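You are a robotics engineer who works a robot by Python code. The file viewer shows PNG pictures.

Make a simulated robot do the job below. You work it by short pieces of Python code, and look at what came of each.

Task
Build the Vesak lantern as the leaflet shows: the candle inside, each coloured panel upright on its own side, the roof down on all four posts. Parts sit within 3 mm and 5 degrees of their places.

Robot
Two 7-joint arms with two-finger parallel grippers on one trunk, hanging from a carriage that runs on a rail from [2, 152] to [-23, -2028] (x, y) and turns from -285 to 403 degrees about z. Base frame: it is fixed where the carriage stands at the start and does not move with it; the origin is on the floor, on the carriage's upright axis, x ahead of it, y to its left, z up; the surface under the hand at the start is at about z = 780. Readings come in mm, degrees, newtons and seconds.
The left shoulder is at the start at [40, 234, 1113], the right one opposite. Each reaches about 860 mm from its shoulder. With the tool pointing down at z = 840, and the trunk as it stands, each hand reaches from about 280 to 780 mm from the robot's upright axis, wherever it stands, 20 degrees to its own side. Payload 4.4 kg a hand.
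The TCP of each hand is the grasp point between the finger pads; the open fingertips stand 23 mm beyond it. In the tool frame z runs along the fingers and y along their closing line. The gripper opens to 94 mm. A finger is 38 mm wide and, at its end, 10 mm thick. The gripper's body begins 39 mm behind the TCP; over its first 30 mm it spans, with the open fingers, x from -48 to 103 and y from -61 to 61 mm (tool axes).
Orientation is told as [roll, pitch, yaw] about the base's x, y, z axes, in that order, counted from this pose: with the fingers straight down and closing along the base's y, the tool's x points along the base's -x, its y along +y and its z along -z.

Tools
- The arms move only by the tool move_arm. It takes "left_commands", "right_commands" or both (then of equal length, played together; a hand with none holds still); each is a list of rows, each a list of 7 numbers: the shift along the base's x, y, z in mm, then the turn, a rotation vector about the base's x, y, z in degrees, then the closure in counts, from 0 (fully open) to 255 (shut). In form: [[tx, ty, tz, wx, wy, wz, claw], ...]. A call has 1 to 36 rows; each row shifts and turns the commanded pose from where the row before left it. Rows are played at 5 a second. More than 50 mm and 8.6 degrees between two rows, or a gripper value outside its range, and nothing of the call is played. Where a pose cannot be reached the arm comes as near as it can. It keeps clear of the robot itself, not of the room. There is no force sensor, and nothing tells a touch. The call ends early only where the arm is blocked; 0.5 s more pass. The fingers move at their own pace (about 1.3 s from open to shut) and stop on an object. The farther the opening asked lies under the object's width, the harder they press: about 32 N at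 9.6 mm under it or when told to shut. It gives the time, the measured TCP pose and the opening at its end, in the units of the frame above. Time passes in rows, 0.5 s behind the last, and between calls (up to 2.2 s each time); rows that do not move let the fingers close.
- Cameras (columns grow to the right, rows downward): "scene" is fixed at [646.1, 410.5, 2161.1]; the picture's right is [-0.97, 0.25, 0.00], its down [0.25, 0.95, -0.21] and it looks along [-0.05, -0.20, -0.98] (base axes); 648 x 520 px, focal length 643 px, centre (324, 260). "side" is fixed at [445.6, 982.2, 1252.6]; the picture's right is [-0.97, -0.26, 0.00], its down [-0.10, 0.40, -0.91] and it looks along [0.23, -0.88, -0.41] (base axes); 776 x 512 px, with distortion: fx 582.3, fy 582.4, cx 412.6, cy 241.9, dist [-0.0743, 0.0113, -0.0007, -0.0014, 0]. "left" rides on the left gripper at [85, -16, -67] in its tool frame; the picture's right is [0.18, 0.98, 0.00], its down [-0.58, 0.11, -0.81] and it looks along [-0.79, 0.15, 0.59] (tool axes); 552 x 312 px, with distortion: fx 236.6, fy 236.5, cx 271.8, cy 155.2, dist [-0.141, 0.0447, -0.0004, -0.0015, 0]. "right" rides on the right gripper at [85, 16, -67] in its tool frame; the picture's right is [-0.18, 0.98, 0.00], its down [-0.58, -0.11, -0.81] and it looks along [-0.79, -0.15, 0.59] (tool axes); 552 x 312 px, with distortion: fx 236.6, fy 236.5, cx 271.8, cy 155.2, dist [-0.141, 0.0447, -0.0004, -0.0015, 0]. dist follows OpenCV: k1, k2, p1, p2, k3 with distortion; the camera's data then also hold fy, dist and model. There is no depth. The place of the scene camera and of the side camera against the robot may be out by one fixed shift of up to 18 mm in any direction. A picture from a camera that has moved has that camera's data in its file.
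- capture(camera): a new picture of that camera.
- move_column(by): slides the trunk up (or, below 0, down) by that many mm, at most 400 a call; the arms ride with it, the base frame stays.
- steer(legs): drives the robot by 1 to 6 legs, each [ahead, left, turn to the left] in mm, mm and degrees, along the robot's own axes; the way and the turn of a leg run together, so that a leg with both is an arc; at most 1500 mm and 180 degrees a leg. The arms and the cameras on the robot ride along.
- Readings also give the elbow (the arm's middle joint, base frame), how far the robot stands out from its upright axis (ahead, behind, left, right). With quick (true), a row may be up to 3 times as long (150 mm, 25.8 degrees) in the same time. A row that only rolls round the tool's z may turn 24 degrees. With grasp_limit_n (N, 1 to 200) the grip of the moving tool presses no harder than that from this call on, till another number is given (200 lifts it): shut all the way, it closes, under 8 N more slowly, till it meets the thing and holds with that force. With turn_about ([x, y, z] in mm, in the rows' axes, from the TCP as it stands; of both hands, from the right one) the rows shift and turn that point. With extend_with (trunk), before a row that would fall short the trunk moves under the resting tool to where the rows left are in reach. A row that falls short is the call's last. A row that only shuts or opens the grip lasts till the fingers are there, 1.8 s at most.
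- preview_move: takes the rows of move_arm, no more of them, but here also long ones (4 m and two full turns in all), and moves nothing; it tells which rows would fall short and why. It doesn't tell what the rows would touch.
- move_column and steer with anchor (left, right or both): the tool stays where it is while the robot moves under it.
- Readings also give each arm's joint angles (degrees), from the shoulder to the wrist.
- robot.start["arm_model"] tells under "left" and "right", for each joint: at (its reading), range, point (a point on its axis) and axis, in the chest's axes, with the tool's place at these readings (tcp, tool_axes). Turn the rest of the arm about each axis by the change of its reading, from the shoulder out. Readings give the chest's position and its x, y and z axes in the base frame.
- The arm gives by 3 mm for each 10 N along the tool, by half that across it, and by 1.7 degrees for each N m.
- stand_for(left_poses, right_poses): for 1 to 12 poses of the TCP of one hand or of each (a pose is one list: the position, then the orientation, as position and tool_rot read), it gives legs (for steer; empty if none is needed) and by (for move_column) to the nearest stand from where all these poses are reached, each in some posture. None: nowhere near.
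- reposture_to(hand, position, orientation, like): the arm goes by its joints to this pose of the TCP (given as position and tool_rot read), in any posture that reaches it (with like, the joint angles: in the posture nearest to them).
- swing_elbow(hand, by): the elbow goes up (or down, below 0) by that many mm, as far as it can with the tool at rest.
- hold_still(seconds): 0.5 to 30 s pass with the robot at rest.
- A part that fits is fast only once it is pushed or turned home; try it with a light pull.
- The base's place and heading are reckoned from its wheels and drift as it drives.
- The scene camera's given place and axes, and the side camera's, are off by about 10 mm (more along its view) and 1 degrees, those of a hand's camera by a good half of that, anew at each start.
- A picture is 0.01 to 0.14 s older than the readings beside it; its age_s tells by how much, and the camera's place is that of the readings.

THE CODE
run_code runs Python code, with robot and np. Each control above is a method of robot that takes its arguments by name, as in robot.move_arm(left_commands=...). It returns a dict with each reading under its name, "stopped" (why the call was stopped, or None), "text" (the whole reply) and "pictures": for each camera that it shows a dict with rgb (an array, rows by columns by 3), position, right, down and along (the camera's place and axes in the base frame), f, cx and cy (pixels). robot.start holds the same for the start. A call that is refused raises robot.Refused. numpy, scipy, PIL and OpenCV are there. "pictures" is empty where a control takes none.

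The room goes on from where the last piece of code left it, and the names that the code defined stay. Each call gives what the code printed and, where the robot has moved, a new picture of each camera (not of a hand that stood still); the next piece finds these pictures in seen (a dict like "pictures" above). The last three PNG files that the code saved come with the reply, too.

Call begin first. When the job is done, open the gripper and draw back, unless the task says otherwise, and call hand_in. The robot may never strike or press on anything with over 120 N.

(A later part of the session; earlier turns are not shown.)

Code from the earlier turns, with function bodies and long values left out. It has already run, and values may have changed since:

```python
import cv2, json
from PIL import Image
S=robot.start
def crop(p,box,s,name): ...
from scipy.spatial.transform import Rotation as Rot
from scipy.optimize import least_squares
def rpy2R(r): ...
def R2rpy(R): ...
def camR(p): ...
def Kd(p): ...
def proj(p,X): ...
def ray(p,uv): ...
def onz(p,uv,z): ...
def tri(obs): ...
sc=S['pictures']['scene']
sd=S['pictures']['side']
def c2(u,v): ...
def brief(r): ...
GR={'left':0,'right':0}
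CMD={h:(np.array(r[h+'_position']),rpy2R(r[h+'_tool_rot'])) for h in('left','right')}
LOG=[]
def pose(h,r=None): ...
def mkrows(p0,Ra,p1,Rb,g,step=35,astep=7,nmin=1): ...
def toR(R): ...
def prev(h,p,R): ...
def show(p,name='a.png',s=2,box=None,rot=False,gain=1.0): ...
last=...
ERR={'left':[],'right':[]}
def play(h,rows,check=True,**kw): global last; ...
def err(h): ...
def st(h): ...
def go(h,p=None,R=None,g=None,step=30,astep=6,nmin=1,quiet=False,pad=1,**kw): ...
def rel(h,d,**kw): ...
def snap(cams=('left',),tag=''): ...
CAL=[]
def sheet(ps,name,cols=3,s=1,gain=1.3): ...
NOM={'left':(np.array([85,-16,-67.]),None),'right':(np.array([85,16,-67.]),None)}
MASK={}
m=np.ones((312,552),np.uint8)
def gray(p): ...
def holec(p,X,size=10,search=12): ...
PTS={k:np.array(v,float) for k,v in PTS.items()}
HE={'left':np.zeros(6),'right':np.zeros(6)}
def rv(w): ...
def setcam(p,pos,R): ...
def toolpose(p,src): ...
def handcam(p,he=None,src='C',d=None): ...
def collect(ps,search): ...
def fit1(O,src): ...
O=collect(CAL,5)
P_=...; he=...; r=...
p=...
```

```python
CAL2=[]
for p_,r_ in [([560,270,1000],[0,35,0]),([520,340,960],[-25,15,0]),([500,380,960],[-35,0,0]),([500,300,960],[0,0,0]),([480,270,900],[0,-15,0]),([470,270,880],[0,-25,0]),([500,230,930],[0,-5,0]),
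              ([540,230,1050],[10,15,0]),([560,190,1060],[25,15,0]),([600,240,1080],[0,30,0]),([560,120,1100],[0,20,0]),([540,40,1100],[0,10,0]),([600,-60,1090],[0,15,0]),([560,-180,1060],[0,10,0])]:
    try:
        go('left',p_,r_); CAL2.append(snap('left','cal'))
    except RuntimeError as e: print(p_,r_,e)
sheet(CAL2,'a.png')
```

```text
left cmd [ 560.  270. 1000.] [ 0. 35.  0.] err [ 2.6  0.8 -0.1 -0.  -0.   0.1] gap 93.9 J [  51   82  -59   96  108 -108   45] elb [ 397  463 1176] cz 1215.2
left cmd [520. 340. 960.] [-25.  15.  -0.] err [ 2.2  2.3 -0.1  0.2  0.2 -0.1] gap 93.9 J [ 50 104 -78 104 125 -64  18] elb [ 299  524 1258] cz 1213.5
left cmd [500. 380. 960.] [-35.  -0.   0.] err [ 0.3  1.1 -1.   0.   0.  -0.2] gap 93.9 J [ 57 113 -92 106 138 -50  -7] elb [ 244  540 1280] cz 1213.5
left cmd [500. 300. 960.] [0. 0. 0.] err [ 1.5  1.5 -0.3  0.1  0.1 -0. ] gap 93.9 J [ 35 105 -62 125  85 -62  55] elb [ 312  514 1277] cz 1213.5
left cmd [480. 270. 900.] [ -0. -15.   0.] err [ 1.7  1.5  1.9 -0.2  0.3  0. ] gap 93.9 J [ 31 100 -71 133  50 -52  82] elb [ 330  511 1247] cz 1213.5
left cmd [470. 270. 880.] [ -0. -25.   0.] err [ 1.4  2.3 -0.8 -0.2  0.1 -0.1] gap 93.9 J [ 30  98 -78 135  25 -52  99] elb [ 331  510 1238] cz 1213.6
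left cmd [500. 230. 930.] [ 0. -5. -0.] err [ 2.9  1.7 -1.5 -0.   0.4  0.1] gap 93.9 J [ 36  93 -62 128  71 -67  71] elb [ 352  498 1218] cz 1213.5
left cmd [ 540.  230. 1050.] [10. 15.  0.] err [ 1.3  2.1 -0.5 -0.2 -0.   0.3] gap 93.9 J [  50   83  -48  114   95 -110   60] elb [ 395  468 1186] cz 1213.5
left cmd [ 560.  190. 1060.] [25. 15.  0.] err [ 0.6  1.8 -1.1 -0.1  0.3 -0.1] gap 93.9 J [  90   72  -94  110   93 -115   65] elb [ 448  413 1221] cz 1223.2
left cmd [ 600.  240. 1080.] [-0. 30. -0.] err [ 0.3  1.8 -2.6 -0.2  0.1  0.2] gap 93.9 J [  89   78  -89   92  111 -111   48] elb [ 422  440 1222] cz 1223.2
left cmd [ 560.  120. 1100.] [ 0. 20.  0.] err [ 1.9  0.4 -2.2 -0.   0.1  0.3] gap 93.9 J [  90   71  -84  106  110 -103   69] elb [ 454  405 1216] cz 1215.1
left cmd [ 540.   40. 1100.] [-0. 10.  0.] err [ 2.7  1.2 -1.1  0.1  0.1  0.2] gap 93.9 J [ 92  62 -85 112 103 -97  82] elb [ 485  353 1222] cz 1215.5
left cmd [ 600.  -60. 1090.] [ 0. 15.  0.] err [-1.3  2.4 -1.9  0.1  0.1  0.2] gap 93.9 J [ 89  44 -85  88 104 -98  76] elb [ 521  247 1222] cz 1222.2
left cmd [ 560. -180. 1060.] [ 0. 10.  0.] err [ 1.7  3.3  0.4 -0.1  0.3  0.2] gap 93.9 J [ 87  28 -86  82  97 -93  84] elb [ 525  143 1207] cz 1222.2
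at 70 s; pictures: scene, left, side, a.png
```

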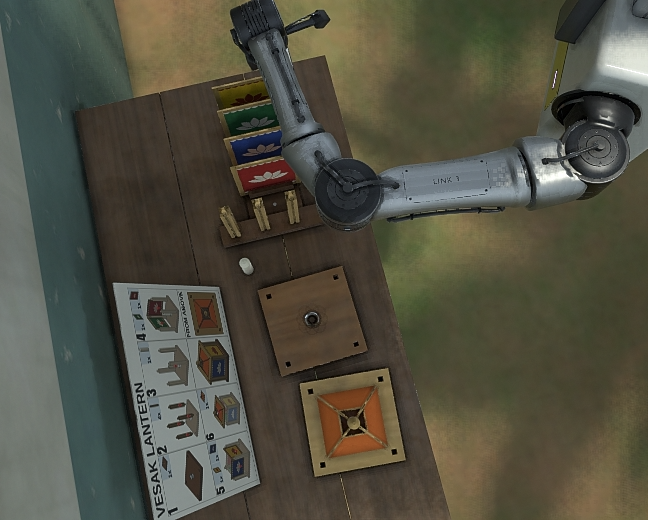

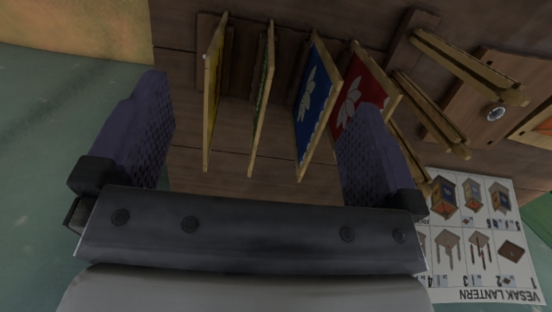

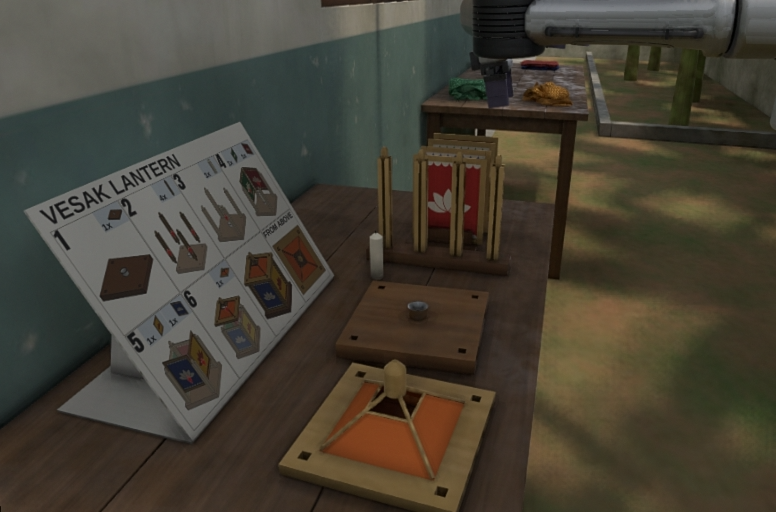

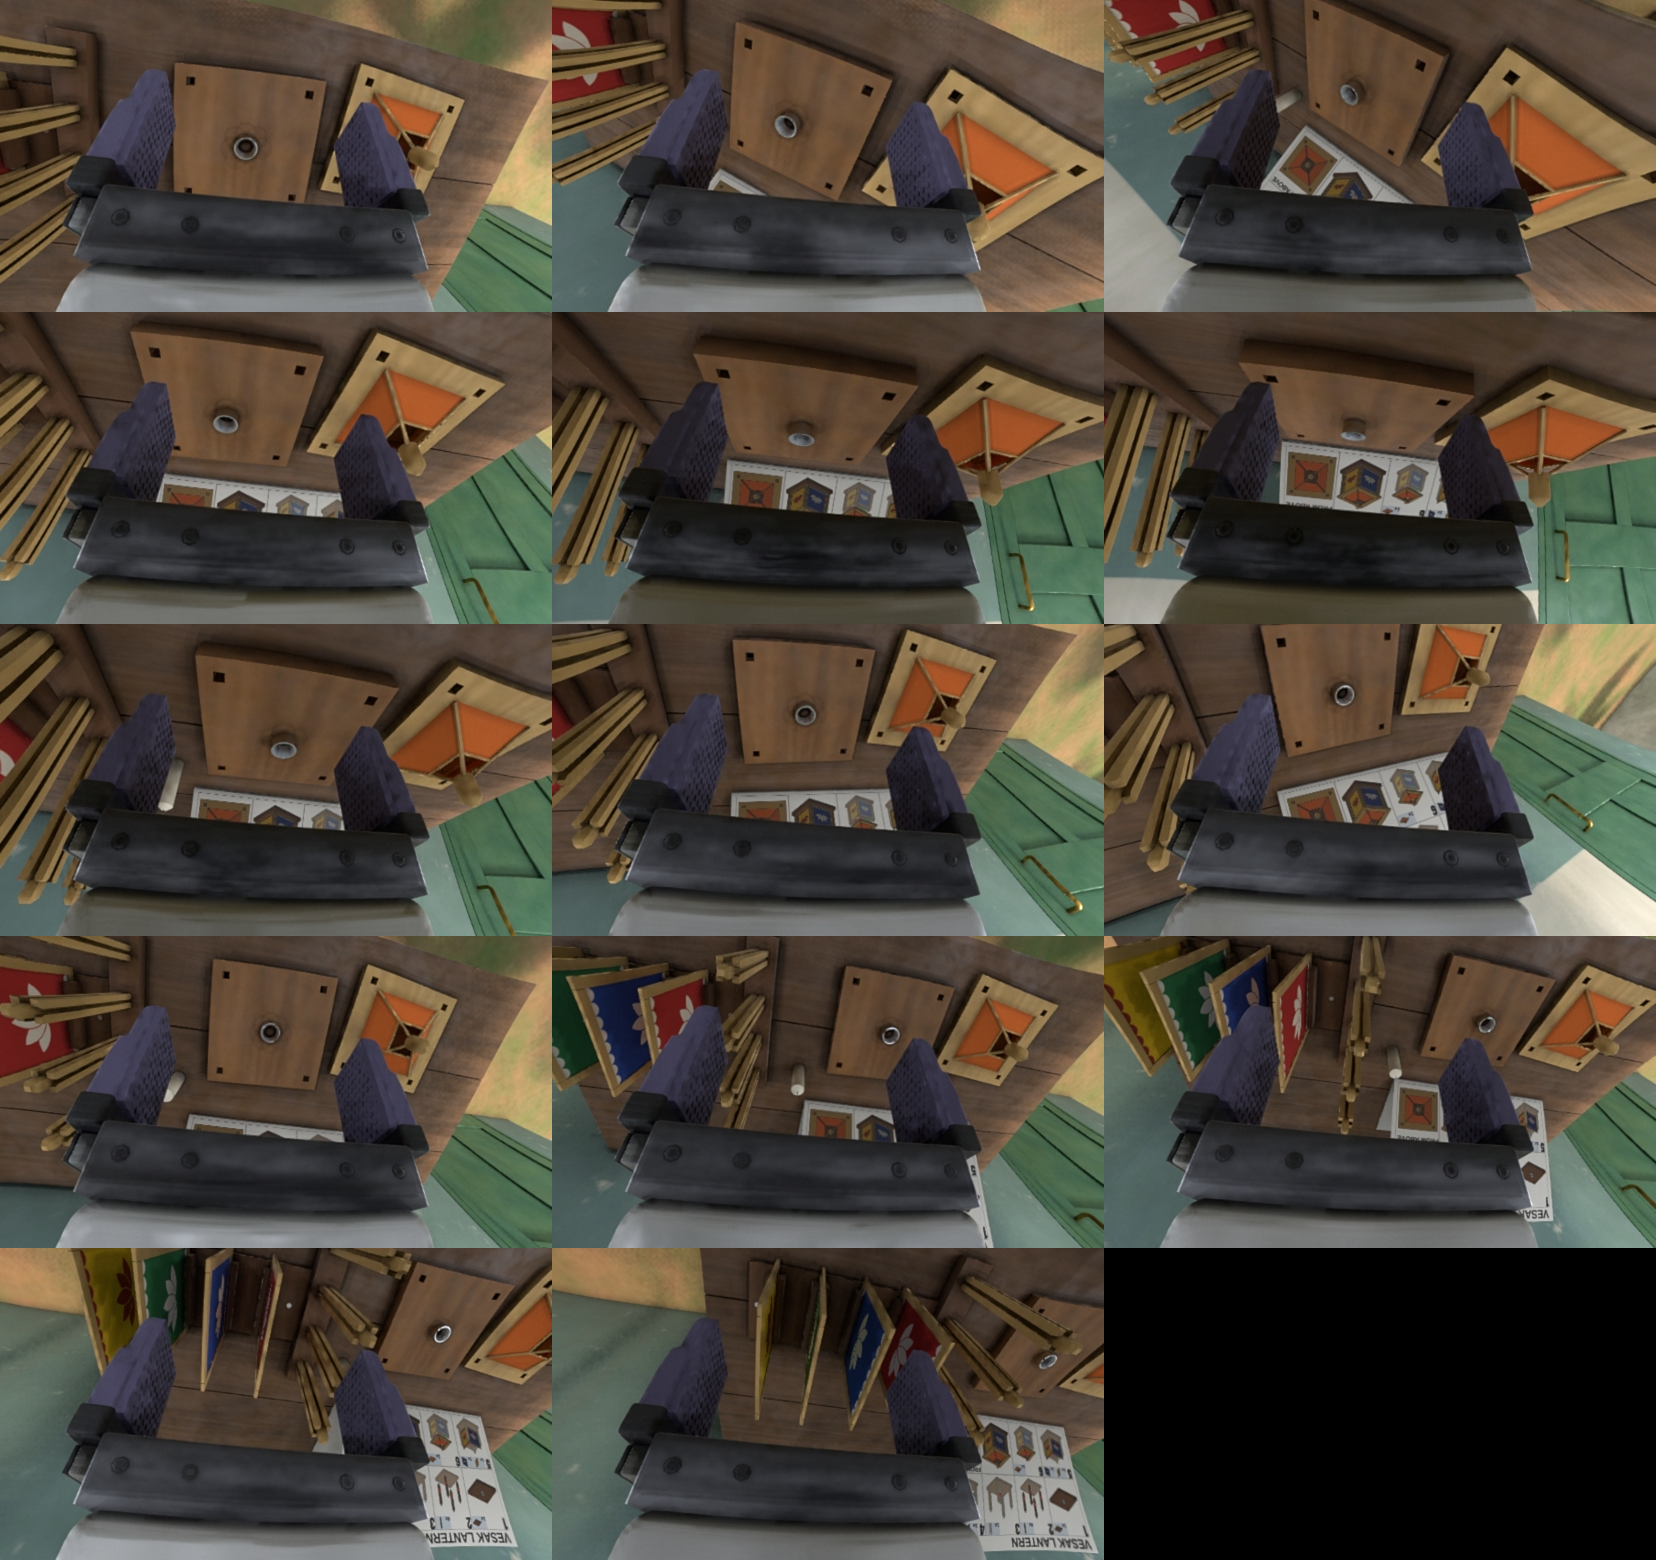

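```python
def meanpose(p):
    a=toolpose(p,'P'); b=toolpose(p,'cam')
    return (a[0]+b[0])/2, rv(Rot.from_matrix(b[1]@a[1].T).as_rotvec(degrees=True)/2)@a[1]
_tp=toolpose
def toolpose(p,src):
    if src=='M':
        if 'M' not in p: p['M']=meanpose(p)
        return p['M']
    if src=='E': return p['E']
    return _tp(p,src)
ALL=CAL+CAL2
O=collect(ALL,6)
for src in('P','cam','C','M'): he,P_,r=fit1(O,src); print({k:v.round(1) for k,v in P_.items() if k[0]!='r'})
def sq(c,yaw,h): # NR NL FL FR
    R=rv([0,0,yaw]); return [np.array(c)+R@np.array([a*h,b*h,0]) for a,b in[(-1,-1),(-1,1),(1,1),(1,-1)]]
KN=['NR','NL','FL','FR']
def ptsof(x):
    d=dict(zip(KN,sq(x[0:3],x[3],x[8]))); d.update(zip(['r'+k for k in KN],sq(x[4:7],x[7],x[8]))); return d
def ba(O,ps,x0,sp=0.6,sr=0.12,spx=0.3):
    ids=[p['id'] for p in ps]
    by={i:[(k,uv) for p,k,uv in O if p['id']==i] for i in ids}
    def f(x):
        D=ptsof(x[6:15]); res=[]
        for j,p in enumerate(ps):
            d=x[15+6*j:21+6*j]
            if by[p['id']]:
                q=handcam(p,x[:6],'M',d)
                res.append(((proj(q,[D[k] for k,_ in by[p['id']]])-np.array([u for _,u in by[p['id']]]))/spx).ravel())
            res.append(np.r_[d[:3]/sp,d[3:]/sr])
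        return np.r_[np.concatenate(res),x[:3]/5,x[3:6]/0.7]
    s=least_squares(f,x0,loss='soft_l1',f_scale=2.0)
    C=np.linalg.inv(s.jac.T@s.jac)
    return s,np.sqrt(np.diag(C))
x0=np.r_[he,618,271,802,2,590,493,797,-4,75,np.zeros(6*len(ALL))]
s,sdv=ba(O,ALL,x0)
print('he',s.x[:6],sdv[:6]); print('obj',s.x[6:15],sdv[6:15]); print('cost',s.cost,len(s.fun)-len(s.x))
for j,p in enumerate(ALL):
    d=s.x[15+6*j:21+6*j]; tp,tR=toolpose(p,'M'); tp=tp+d[:3]; tR=rv(d[3:])@tR
    print(p['id'],'dM',d,'E-C',tp-p['C']['left'][0],Rot.from_matrix(tR@p['C']['left'][1].T).as_rotvec(degrees=True),'P-cam',toolpose(p,'P')[0]-toolpose(p,'cam')[0])
```

```text
P n 122 rms 0.58 med 0.66 he [ 1.9   3.87 -0.04 -0.14 -0.14 -0.21]
{'FL': array([691.6, 348.3, 801.3]), 'FR': array([696.3, 198.9, 800.8]), 'NL': array([542.4, 343.3, 801.2]), 'NR': array([547. , 194.1, 801.4])}
cam n 122 rms 0.56 med 0.6 he [ 2.18  3.76 -2.2  -0.08 -0.09 -0.3 ]
{'FL': array([691.7, 347.4, 802.9]), 'FR': array([696.8, 198.2, 802.8]), 'NL': array([542.5, 342.8, 802.8]), 'NR': array([547. , 193.5, 803.1])}
C n 122 rms 0.72 med 0.82 he [ 2.39  3.92 -3.42 -0.09  0.11 -0.39]
{'FL': array([690.8, 348.7, 802.4]), 'FR': array([696.1, 198.4, 802.6]), 'NL': array([540.7, 343.5, 802.9]), 'NR': array([546. , 193.4, 802.6])}
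M n 122 rms 0.38 med 0.41 he [ 1.97  3.87 -1.25 -0.11 -0.09 -0.23]
{'FL': array([691.7, 347.8, 802.2]), 'FR': array([696.5, 198.5, 802. ]), 'NL': array([542.5, 343.1, 802. ]), 'NR': array([547.1, 193.8, 802.3])}
he [ 2.55  4.47 -1.45 -0.04 -0.13 -0.17] [0.47 0.37 0.71 0.05 0.06 0.09]
obj [619.52 270.93 801.85   1.78 591.93 495.35 793.83  -4.75  74.89] [0.21 0.21 0.58 0.09 0.44 0.5  0.6  0.1  0.13]
cost 26.76669779868007 235
5 dM [-0.23 -0.42 -0.01 -0.03 -0.02 -0.03] E-C [ 0.23 -0.74  0.89] [0.09 0.17 0.18] P-cam [ 0.68  0.85 -0.4 ]
6 dM [-0.05 -0.17  0.35 -0.04 -0.01 -0.02] E-C [ 1.65 -1.05 -0.37] [0.13 0.25 0.14] P-cam [-1.4   0.56 -1.17]
7 dM [-0.11 -0.07  0.19 -0.    0.01 -0.03] E-C [ 1.29 -0.58 -1.11] [ 0.11  0.36 -0.21] P-cam [ 2.21  0.22 -1.01]
8 dM [ 0.41  0.19  0.01 -0.02 -0.04  0.04] E-C [ 2.02 -0.62  1.61] [ 0.09  0.15 -0.25] P-cam [-1.01 -0.18  0.82]
9 dM [-0.4  -0.55  0.05 -0.06  0.05 -0.04] E-C [ 0.9  -0.21  0.27] [ 0.02  0.01 -0.21] P-cam [0.8  1.12 0.15]
10 dM [-0.42  0.35 -0.11  0.08  0.06  0.08] E-C [ 0.93 -0.59 -0.28] [-0.07  0.24 -0.06] P-cam [-0.51  1.29  0.34]
11 dM [-0.4  -0.13 -0.06 -0.    0.05  0.01] E-C [ 1.15 -2.37  0.18] [ 0.32 -0.12  0.08] P-cam [-2.1   1.67 -1.07]
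12 dM [-0.38 -0.51  0.42 -0.06  0.01 -0.05] E-C [ 2.03 -0.22 -2.69] [0.14 0.21 0.03] P-cam [-1.03  0.42 -0.39]
13 dM [-0.16 -0.12 -0.06 -0.02  0.02 -0.03] E-C [ 2.35 -2.12 -0.52] [0.37 0.08 0.01] P-cam [-0.02  1.6  -0.69]
14 dM [ 0.7  -0.32  0.13 -0.01 -0.06  0.02] E-C [ 1.28 -0.71  0.37] [-0.11 -0.2  -0.19] P-cam [-0.15 -0.21 -1.28]
15 dM [ 0.12  0.16 -0.31  0.02 -0.05  0.02] E-C [ 2.14 -0.27 -0.33] [-0.02 -0.29 -0.25] P-cam [-1.64 -1.15 -1.16]
16 dM [ 0.16  0.35  0.03  0.04 -0.02 -0.04] E-C [1.22 0.05 1.4 ] [-0.04 -0.17 -0.28] P-cam [ 1.47  1.   -0.33]
17 dM [-0.33 -0.    0.1   0.02  0.05  0.05] E-C [ 1.86  0.64 -0.39] [0.07 0.19 0.13] P-cam [0.82 0.32 0.76]
18 dM [ 0.5  -0.2  -0.86  0.04  0.01 -0.01] E-C [ 2.52  1.84 -0.47] [ 0.23  0.23 -0.07] P-cam [ 0.36  0.52 -0.99]
19 dM [-0.01  0.13 -0.15  0.04  0.04 -0.01] E-C [ 1.25  0.51 -0.42] [ 0.04  0.07 -0.25] P-cam [-1.91  1.43 -1.46]
20 dM [ 0.01  0.29 -0.44 -0.04 -0.   -0.02] E-C [ 1.74  0.72 -0.62] [ 0.02  0.17 -0.1 ] P-cam [-0.46  2.14 -0.24]
21 dM [-0.05  0.56 -0.1   0.02  0.02  0.03] E-C [1.84 0.9  1.34] [-0.14  0.36  0.02] P-cam [-0.38  2.33  0.91]
22 dM [ 0.12 -0.08 -0.23 -0.01  0.01 -0.03] E-C [ 1.85  1.88 -0.76] [-0.13  0.18 -0.09] P-cam [-0.65  0.68 -0.53]
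23 dM [-0.38  0.07  0.2   0.03 -0.03 -0.02] E-C [ 3.01  1.72 -1.36] [0.03 0.41 0.06] P-cam [-0.99  0.09  0.11]
24 dM [ 0.51  0.5   0.22  0.12 -0.09 -0.03] E-C [2.3  1.79 0.38] [-0.01  0.04  0.08] P-cam [-0.98  1.61 -1.32]
25 dM [ 0.03 -0.2   0.34  0.05 -0.05 -0.02] E-C [ 1.    1.55 -0.85] [-0.04  0.26 -0.06] P-cam [-0.72  0.1   0.17]
26 dM [ 0.29 -0.46  0.31 -0.04 -0.04 -0.02] E-C [ 0.56  1.15 -0.98] [-0.13  0.04  0.15] P-cam [ 0.06  0.39 -2.63]
27 dM [-0.15  0.44 -0.09  0.02  0.04 -0.02] E-C [ 1.86  0.65 -1.94] [0.04 0.22 0.16] P-cam [-0.22  0.38 -0.72]
28 dM [-0.26 -0.07  0.   -0.01  0.02  0.04] E-C [ 2.67  1.58 -1.23] [0.1  0.14 0.18] P-cam [-0.46 -0.9   0.27]
29 dM [ 0.2   0.27  0.15  0.04 -0.01 -0.04] E-C [-0.07  2.35 -0.95] [0.08 0.17 0.08] P-cam [-2.05  0.64 -1.59]
30 dM [ 0.38  0.   -0.2  -0.06 -0.06  0.11] E-C [2.48 2.74 0.02] [-0.13  0.29  0.23] P-cam [-0.8   1.13  0.35]
at 70 s; pictures: none, as the robot has not moved
```

```python
HE['left']=s.x[:6].copy(); OBJ=s.x[6:15].copy(); PTS=ptsof(OBJ)
for j,p in enumerate(ALL):
    d=s.x[15+6*j:21+6*j]; tp,tR=toolpose(p,'M'); p['E']=(tp+d[:3],rv(d[3:])@tR)
def cam(p):
    if p['cam'] in('left','right'): return handcam(p,None,'E' if 'E' in p else 'M')
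    return setcam(p,*FIX[p['cam']])
go('left',[580,20,1090],[0,5,0]); 
go('left',[620,180,1070],[0,0,-60])
PV=[]
for p_,r_ in [([670,130,1040],[0,0,-90]),([690,135,965],[0,-15,-90]),([590,135,965],[0,-15,-90]),([590,140,900],[0,-15,-90]),([660,170,910],[0,-15,-90])]:
    go('left',p_,r_); PV.append(snap('left','posts'))
sheet(PV,'a.png',cols=2,s=1.5)
```

```text
left cmd [ 580.   20. 1090.] [ 0.  5. -0.] err [ 1.2  0.3  0.8 -0.1  0.3  0.2] gap 93.9 J [ 88  58 -82 106  96 -97  78] elb [ 496  334 1216] cz 1223.3
left cmd [ 620.  180. 1070.] [ -0.   0. -60.] err [ 1.9  0.7  1.   0.1 -0.1  0.3] gap 93.9 J [ 83  78 -79 106  90 -94  -2] elb [ 425  438 1209] cz 1215.6
left cmd [ 670.  130. 1040.] [  0.   0. -90.] err [ 1.2  0.4 -1.3  0.1  0.3  0.2] gap 93.9 J [ 82  67 -82  94  87 -91 -33] elb [ 467  385 1196] cz 1216.7
left cmd [690. 135. 965.] [ -0. -15. -90.] err [ 1.4  1.4 -1.3  0.1  0.1 -0.1] gap 93.9 J [ 71  69 -80  88  94 -71 -44] elb [ 457  398 1167] cz 1216.7
left cmd [590. 135. 965.] [ -0. -15. -90.] err [ 1.4 -1.4 -1.5  0.2  0.1 -0.1] gap 93.9 J [ 67  78 -80 111  89 -67 -29] elb [ 417  446 1180] cz 1216.7
left cmd [590. 140. 900.] [ -0. -15. -90.] err [ 2.1  0.8 -1.4  0.1  0.2 -0.2] gap 93.9 J [ 64  76 -86 107  86 -58 -32] elb [ 422  438 1168] cz 1216.6
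left cmd [660. 170. 910.] [ -0. -15. -90.] err [ 0.3  2.9 -1.4  0.1  0.2 -0.2] gap 93.9 J [ 65  74 -83  92  94 -62 -46] elb [ 434  427 1162] cz 1216.5
at 81 s; pictures: scene, left, side, a.png
```

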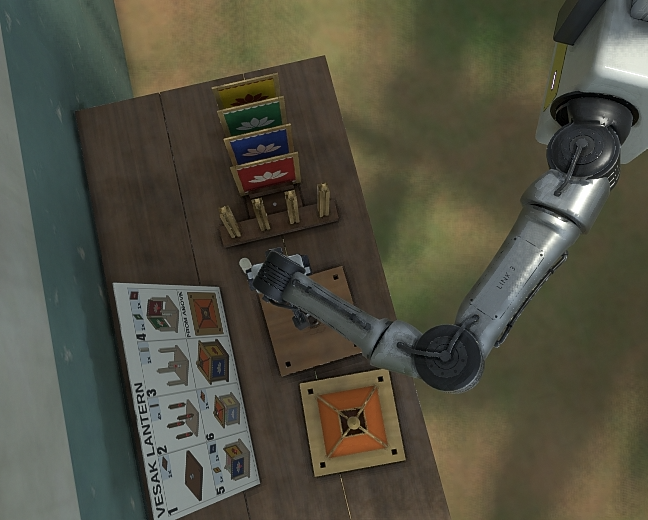

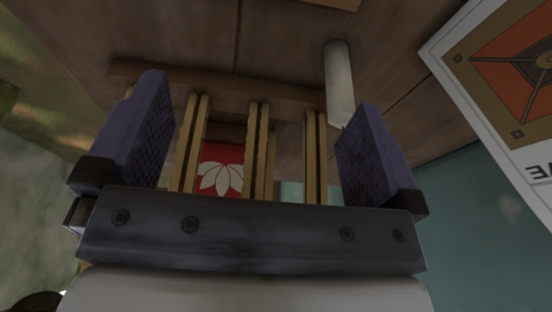

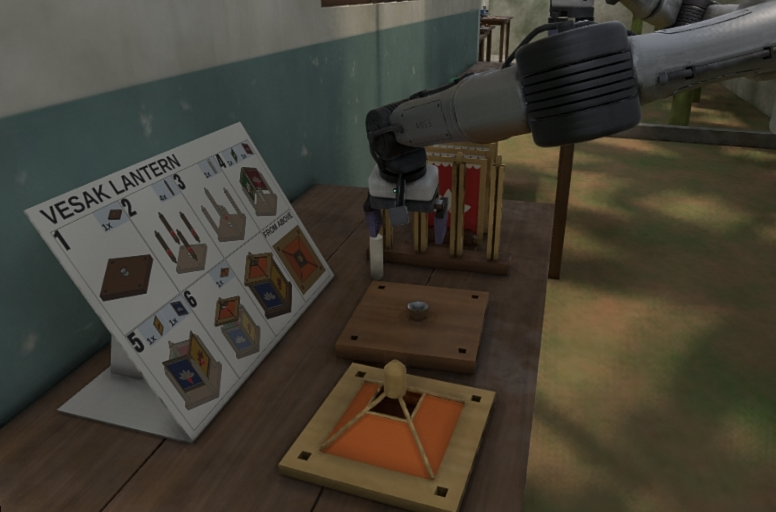

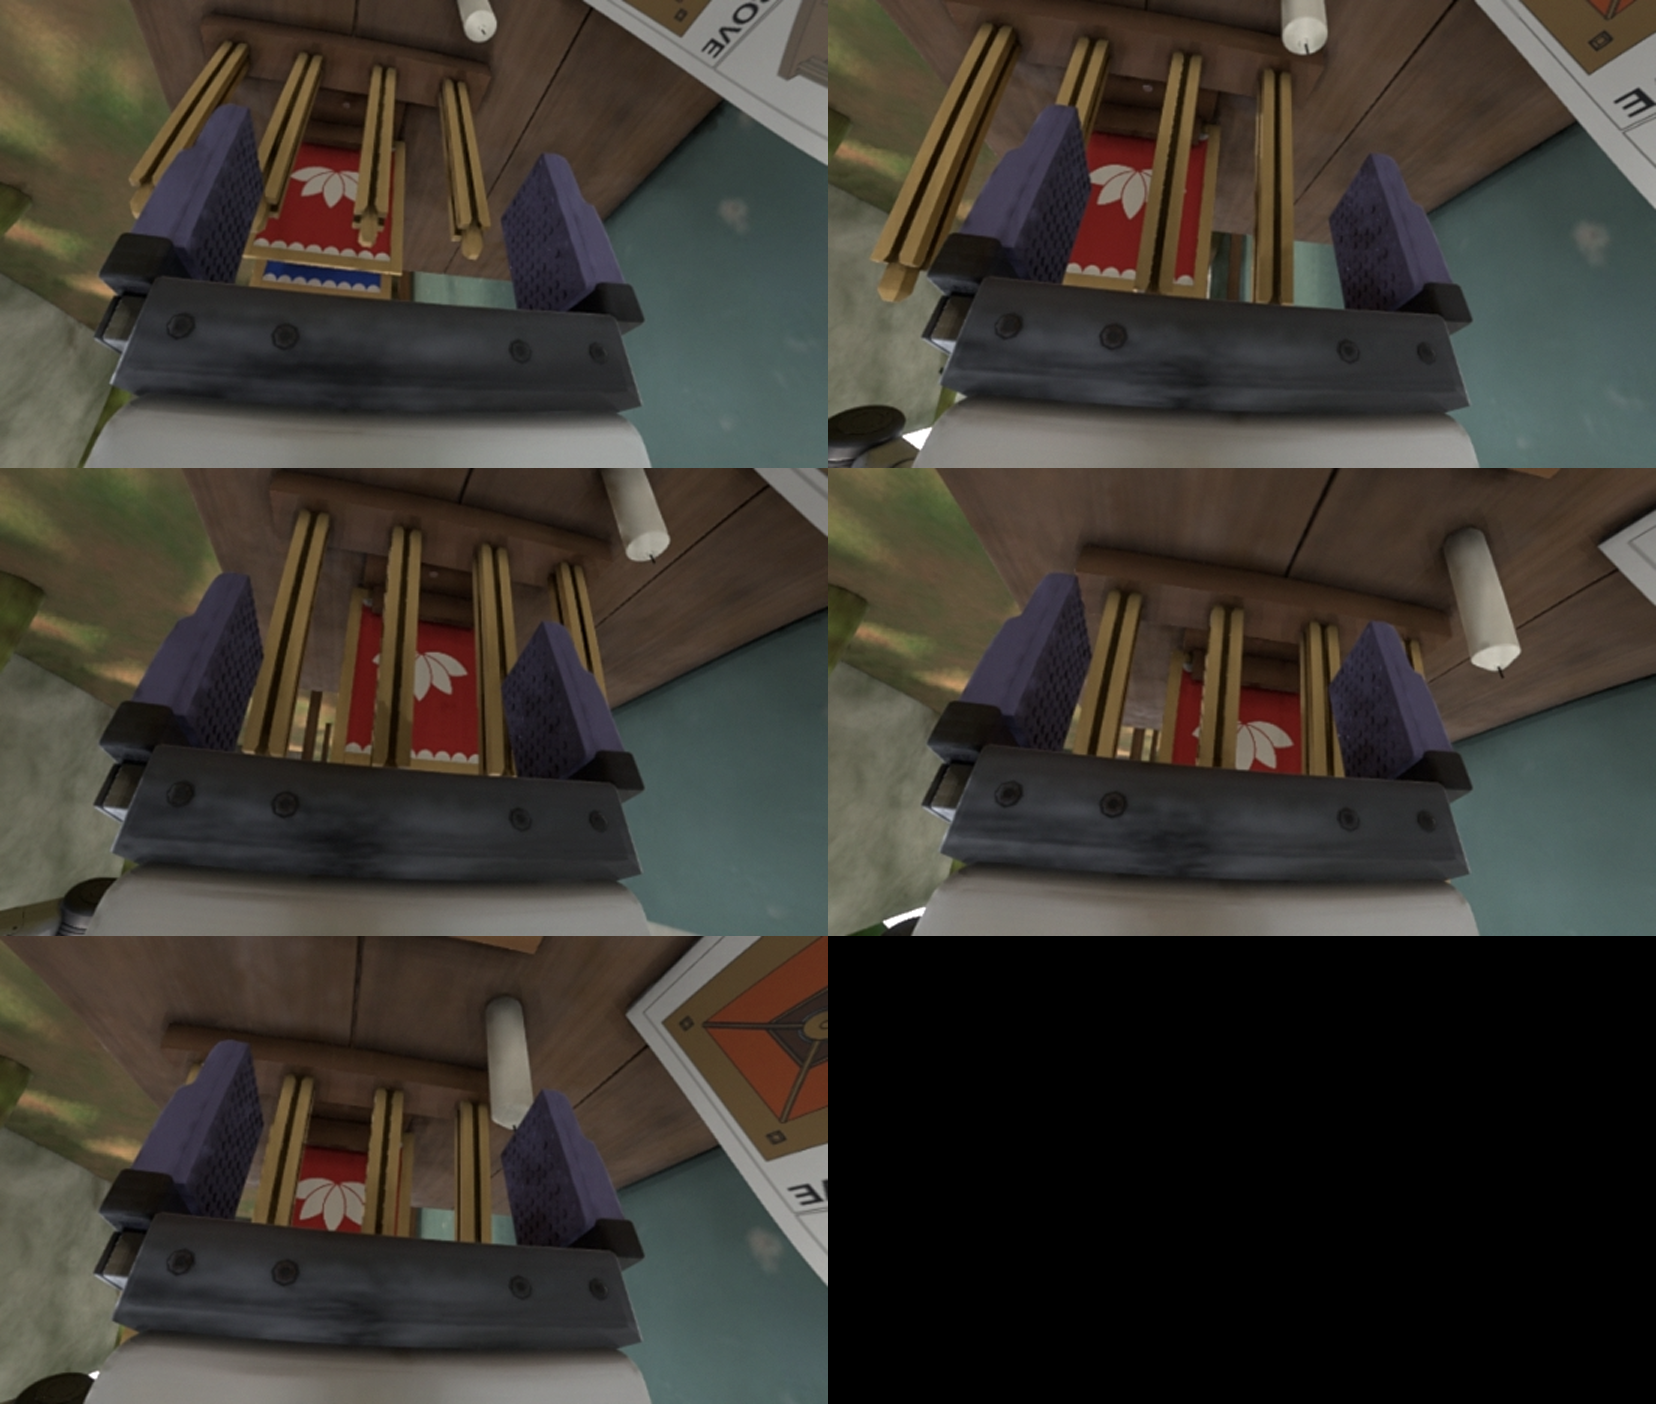

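```python
go('left',[640,230,1000],[0,0,-90]); go('left',[600,230,1090],[0,0,-30]); go('left',[560,200,1100],[0,10,0])
def grid(p,box,s,name=None,gain=1.4,step=10,marks=None,lines=None):
    im=p['rgb']; x0,y0,x1,y1=box
    c=show(im,None,s,box=box,gain=gain).copy()
    if step:
        for x in range((x0//step+1)*step,x1,step):
            u=int((x-x0+.5)*s); cv2.line(c,(u,0),(u,8),(255,255,0),1); 
            if x%(2*step)==0: cv2.putText(c,str(x),(u-12,20),0,0.4,(255,255,0),1)
        for y in range((y0//step+1)*step,y1,step):
            u=int((y-y0+.5)*s); cv2.line(c,(0,u),(8,u),(255,255,0),1)
            if y%(2*step)==0: cv2.putText(c,str(y),(10,u+4),0,0.4,(255,255,0),1)
    T=lambda uv:((np.array(uv)-[x0,y0]+.5)*s-.5)
    if marks is not None:
        for uv in marks:
            u=T(uv)
            if np.abs(u).max()<5000: cv2.drawMarker(c,tuple(int(round(a)) for a in u),(0,255,255),cv2.MARKER_CROSS,9,1)
    if lines is not None:
        for L in lines:
            u=T(L)
            if np.abs(u).max()<20000: cv2.polylines(c,[np.round(u*16).astype(np.int32)],False,(0,255,255),1,cv2.LINE_AA,4)
    if name: Image.fromarray(c).save(name)
    return c
grid(PV[0],(70,0,350,210),5,'a.png');
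grid(CAL2[-2],(60,0,340,200),5,'b.png');
grid(CAL2[-1],(190,0,550,200),4,'c.png');
```

```text
left cmd [ 640.  230. 1000.] [ -0.   0. -90.] err [ 0.3  1.  -2.1  0.1 -0.1 -0. ] gap 93.9 J [ 73  81 -80 101  86 -84 -40] elb [ 407  457 1196] cz 1216.5
left cmd [ 600.  230. 1090.] [  0.   0. -30.] err [ 1.7  2.1 -1.4 -0.3  0.1  0.1] gap 93.9 J [ 78  86 -71 110  92 -96  24] elb [ 386  475 1216] cz 1216.5
left cmd [ 560.  200. 1100.] [ 0. 10.  0.] err [ 1.9  2.2 -0.5  0.1  0.2  0.2] gap 93.9 J [  78   83  -70  113  101 -103   61] elb [ 399  463 1210] cz 1216.5
at 87 s; pictures: scene, left, side, a.png, b.png, c.png
```

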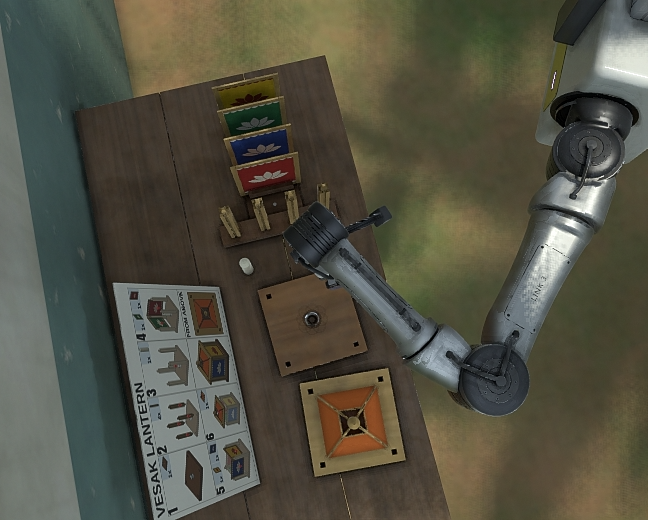

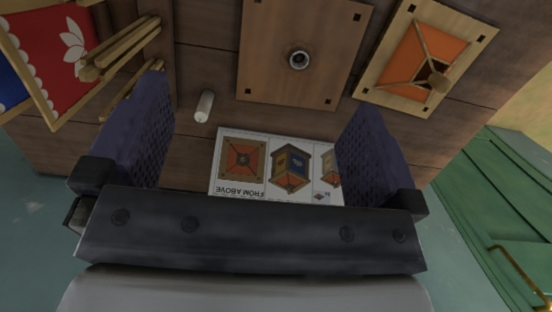

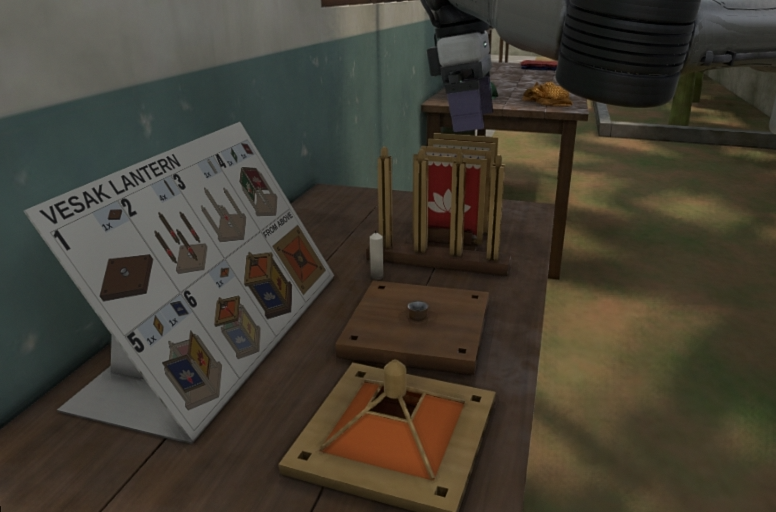

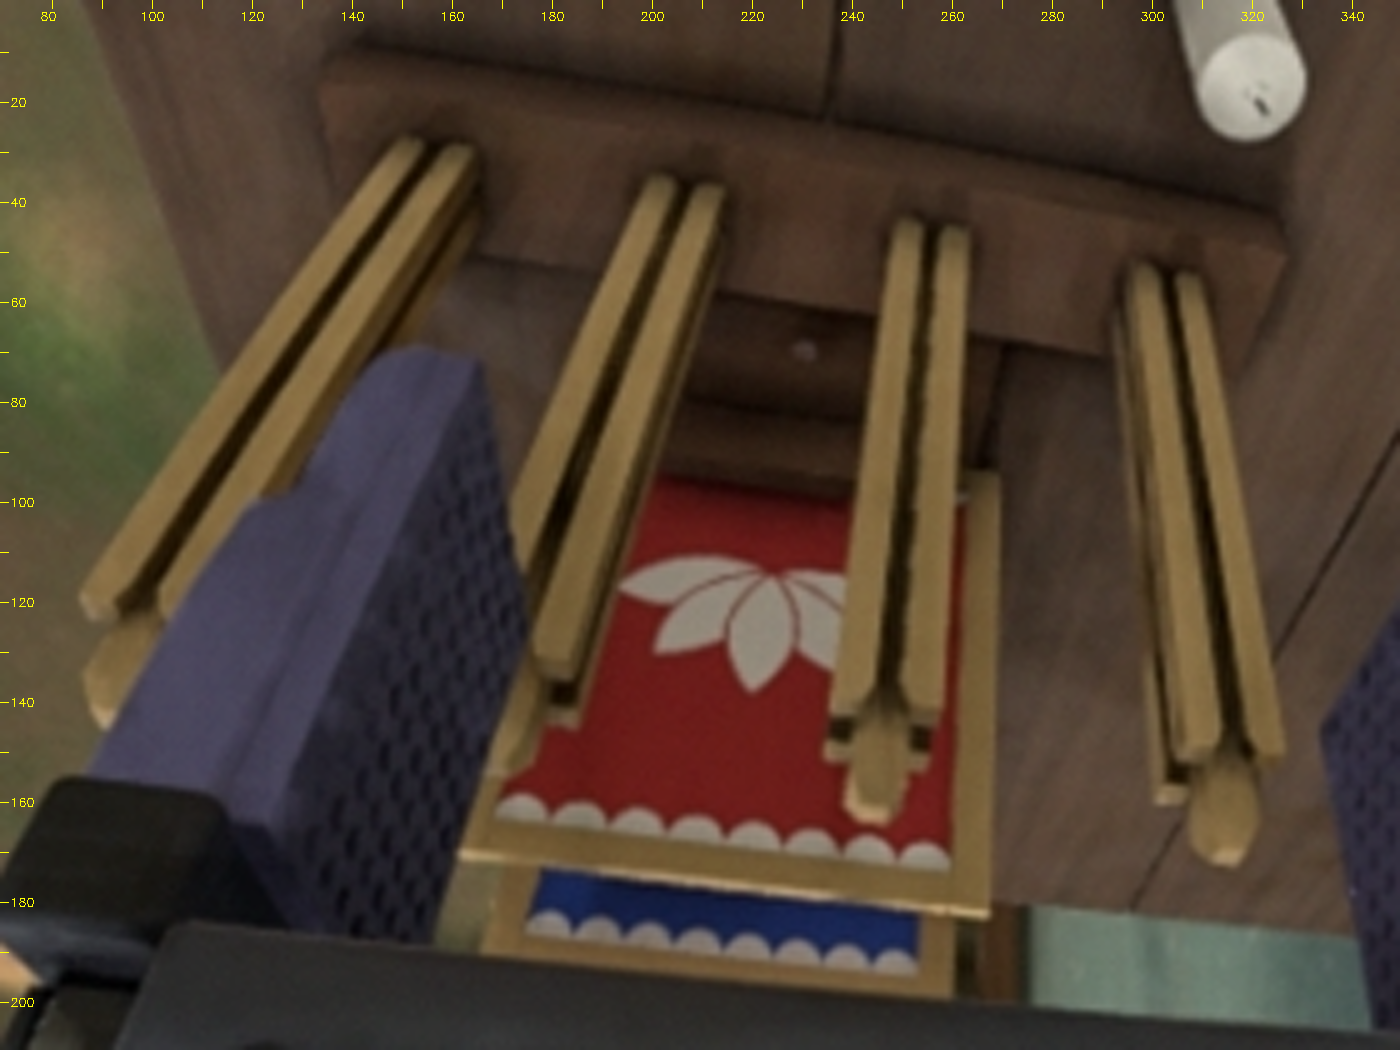

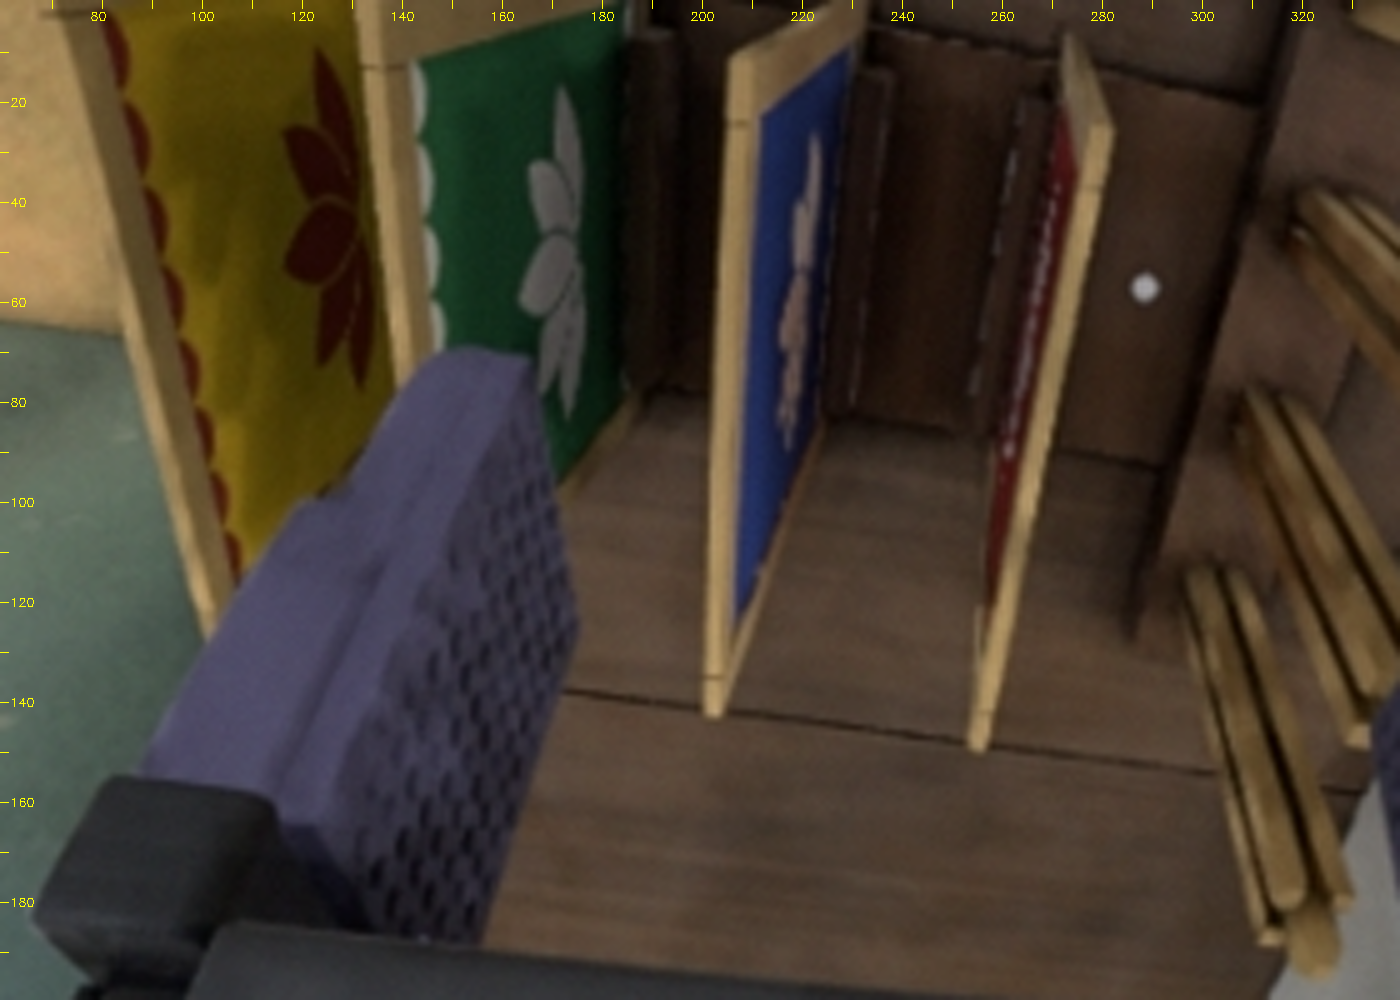

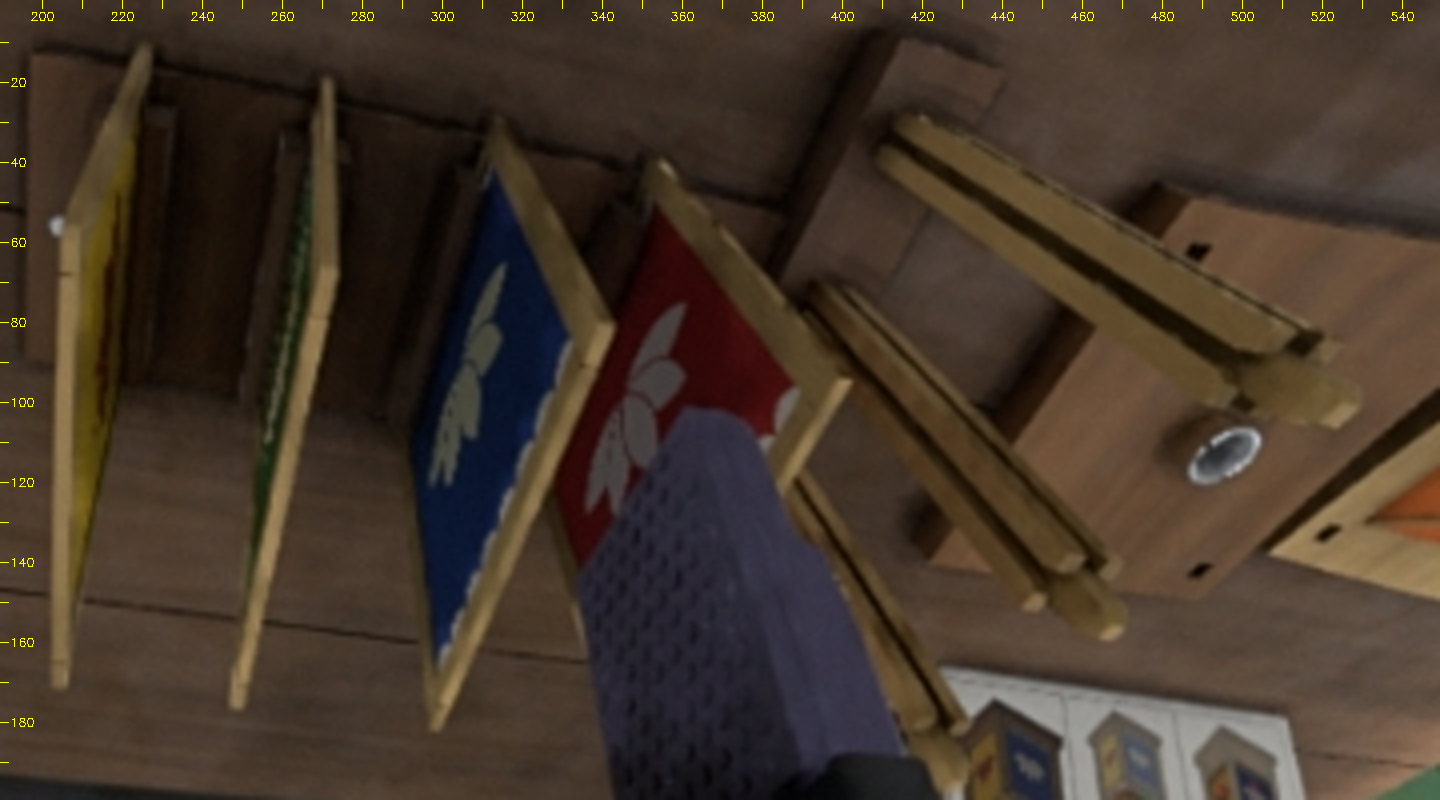

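```python
def uz(x0,y0,s): return lambda u,v: np.array([x0+(u+.5)/s-.5,y0+(v+.5)/s-.5])
A=uz(70,0,5);B=uz(60,0,5);C=uz(190,0,4); qa,qb,qc=cam(PV[0]),cam(CAL2[-2]),cam(CAL2[-1])
T={}
for n,o in {'p4':[(qa,A(1228,857)),(qb,B(1320,968))],'p3':[(qa,A(872,812)),(qc,C(955,785))],'redF':[(qa,A(990,915)),(qb,B(978,750))],'redN':[(qa,A(461,854)),(qb,B(1102,128)),(qc,C(843,376))],
 'bluN':[(qb,B(737,58)),(qc,C(605,323))],'bluF':[(qb,B(714,715)),(qc,C(436,729))],'screw':[(qa,A(805,350)),(qb,B(1145,288))],
 'wick':[(qa,A(1268,112)),(cam(PV[3]),((1502-828)/1.5,(677-468)/1.5)),(cam(PV[2]),(654/1.5,(562-468)/1.5))]}.items():
    X,e=tri(o); T[n]=X; print(n,X,np.round(e,2))
print(onz(qc,[C(1345,408),C(1110,628)],T['p4'][2]))
print(onz(qc,[C(329,268),C(238,708),C(71,228),C(60,688)],T['redN'][2]))
grid(sd,(360,120,520,290),7,'a.png',gain=1.8); grid(sc,(200,60,350,290),6,'b.png',gain=1.5);
```

```text
p4 [734.08  42.05 989.03] [1.18 0.9 ]
p3 [668.34  43.69 990.02] [0.28 0.21]
redF [704.39 -46.55 955.83] [0.52 0.56]
redN [568.02 -45.45 954.93] [2.69 2.58 1.24]
bluN [ 565.26 -107.31  956.76] [0.68 0.66]
bluF [ 701.59 -108.15  957.48] [0.42 0.39]
screw [635.83  -2.92 788.86] [0.07 0.07]
wick [728.59 125.56 867.7 ] [0.56 0.69 0.33]
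[[535.85  46.44 989.03]
 [602.48  44.5  989.03]]
[[ 565.86 -168.14  954.93]
 [ 704.84 -169.24  954.93]
 [ 566.06 -220.67  954.93]
 [ 704.49 -222.29  954.93]]
at 87 s; pictures: a.png, b.png
```

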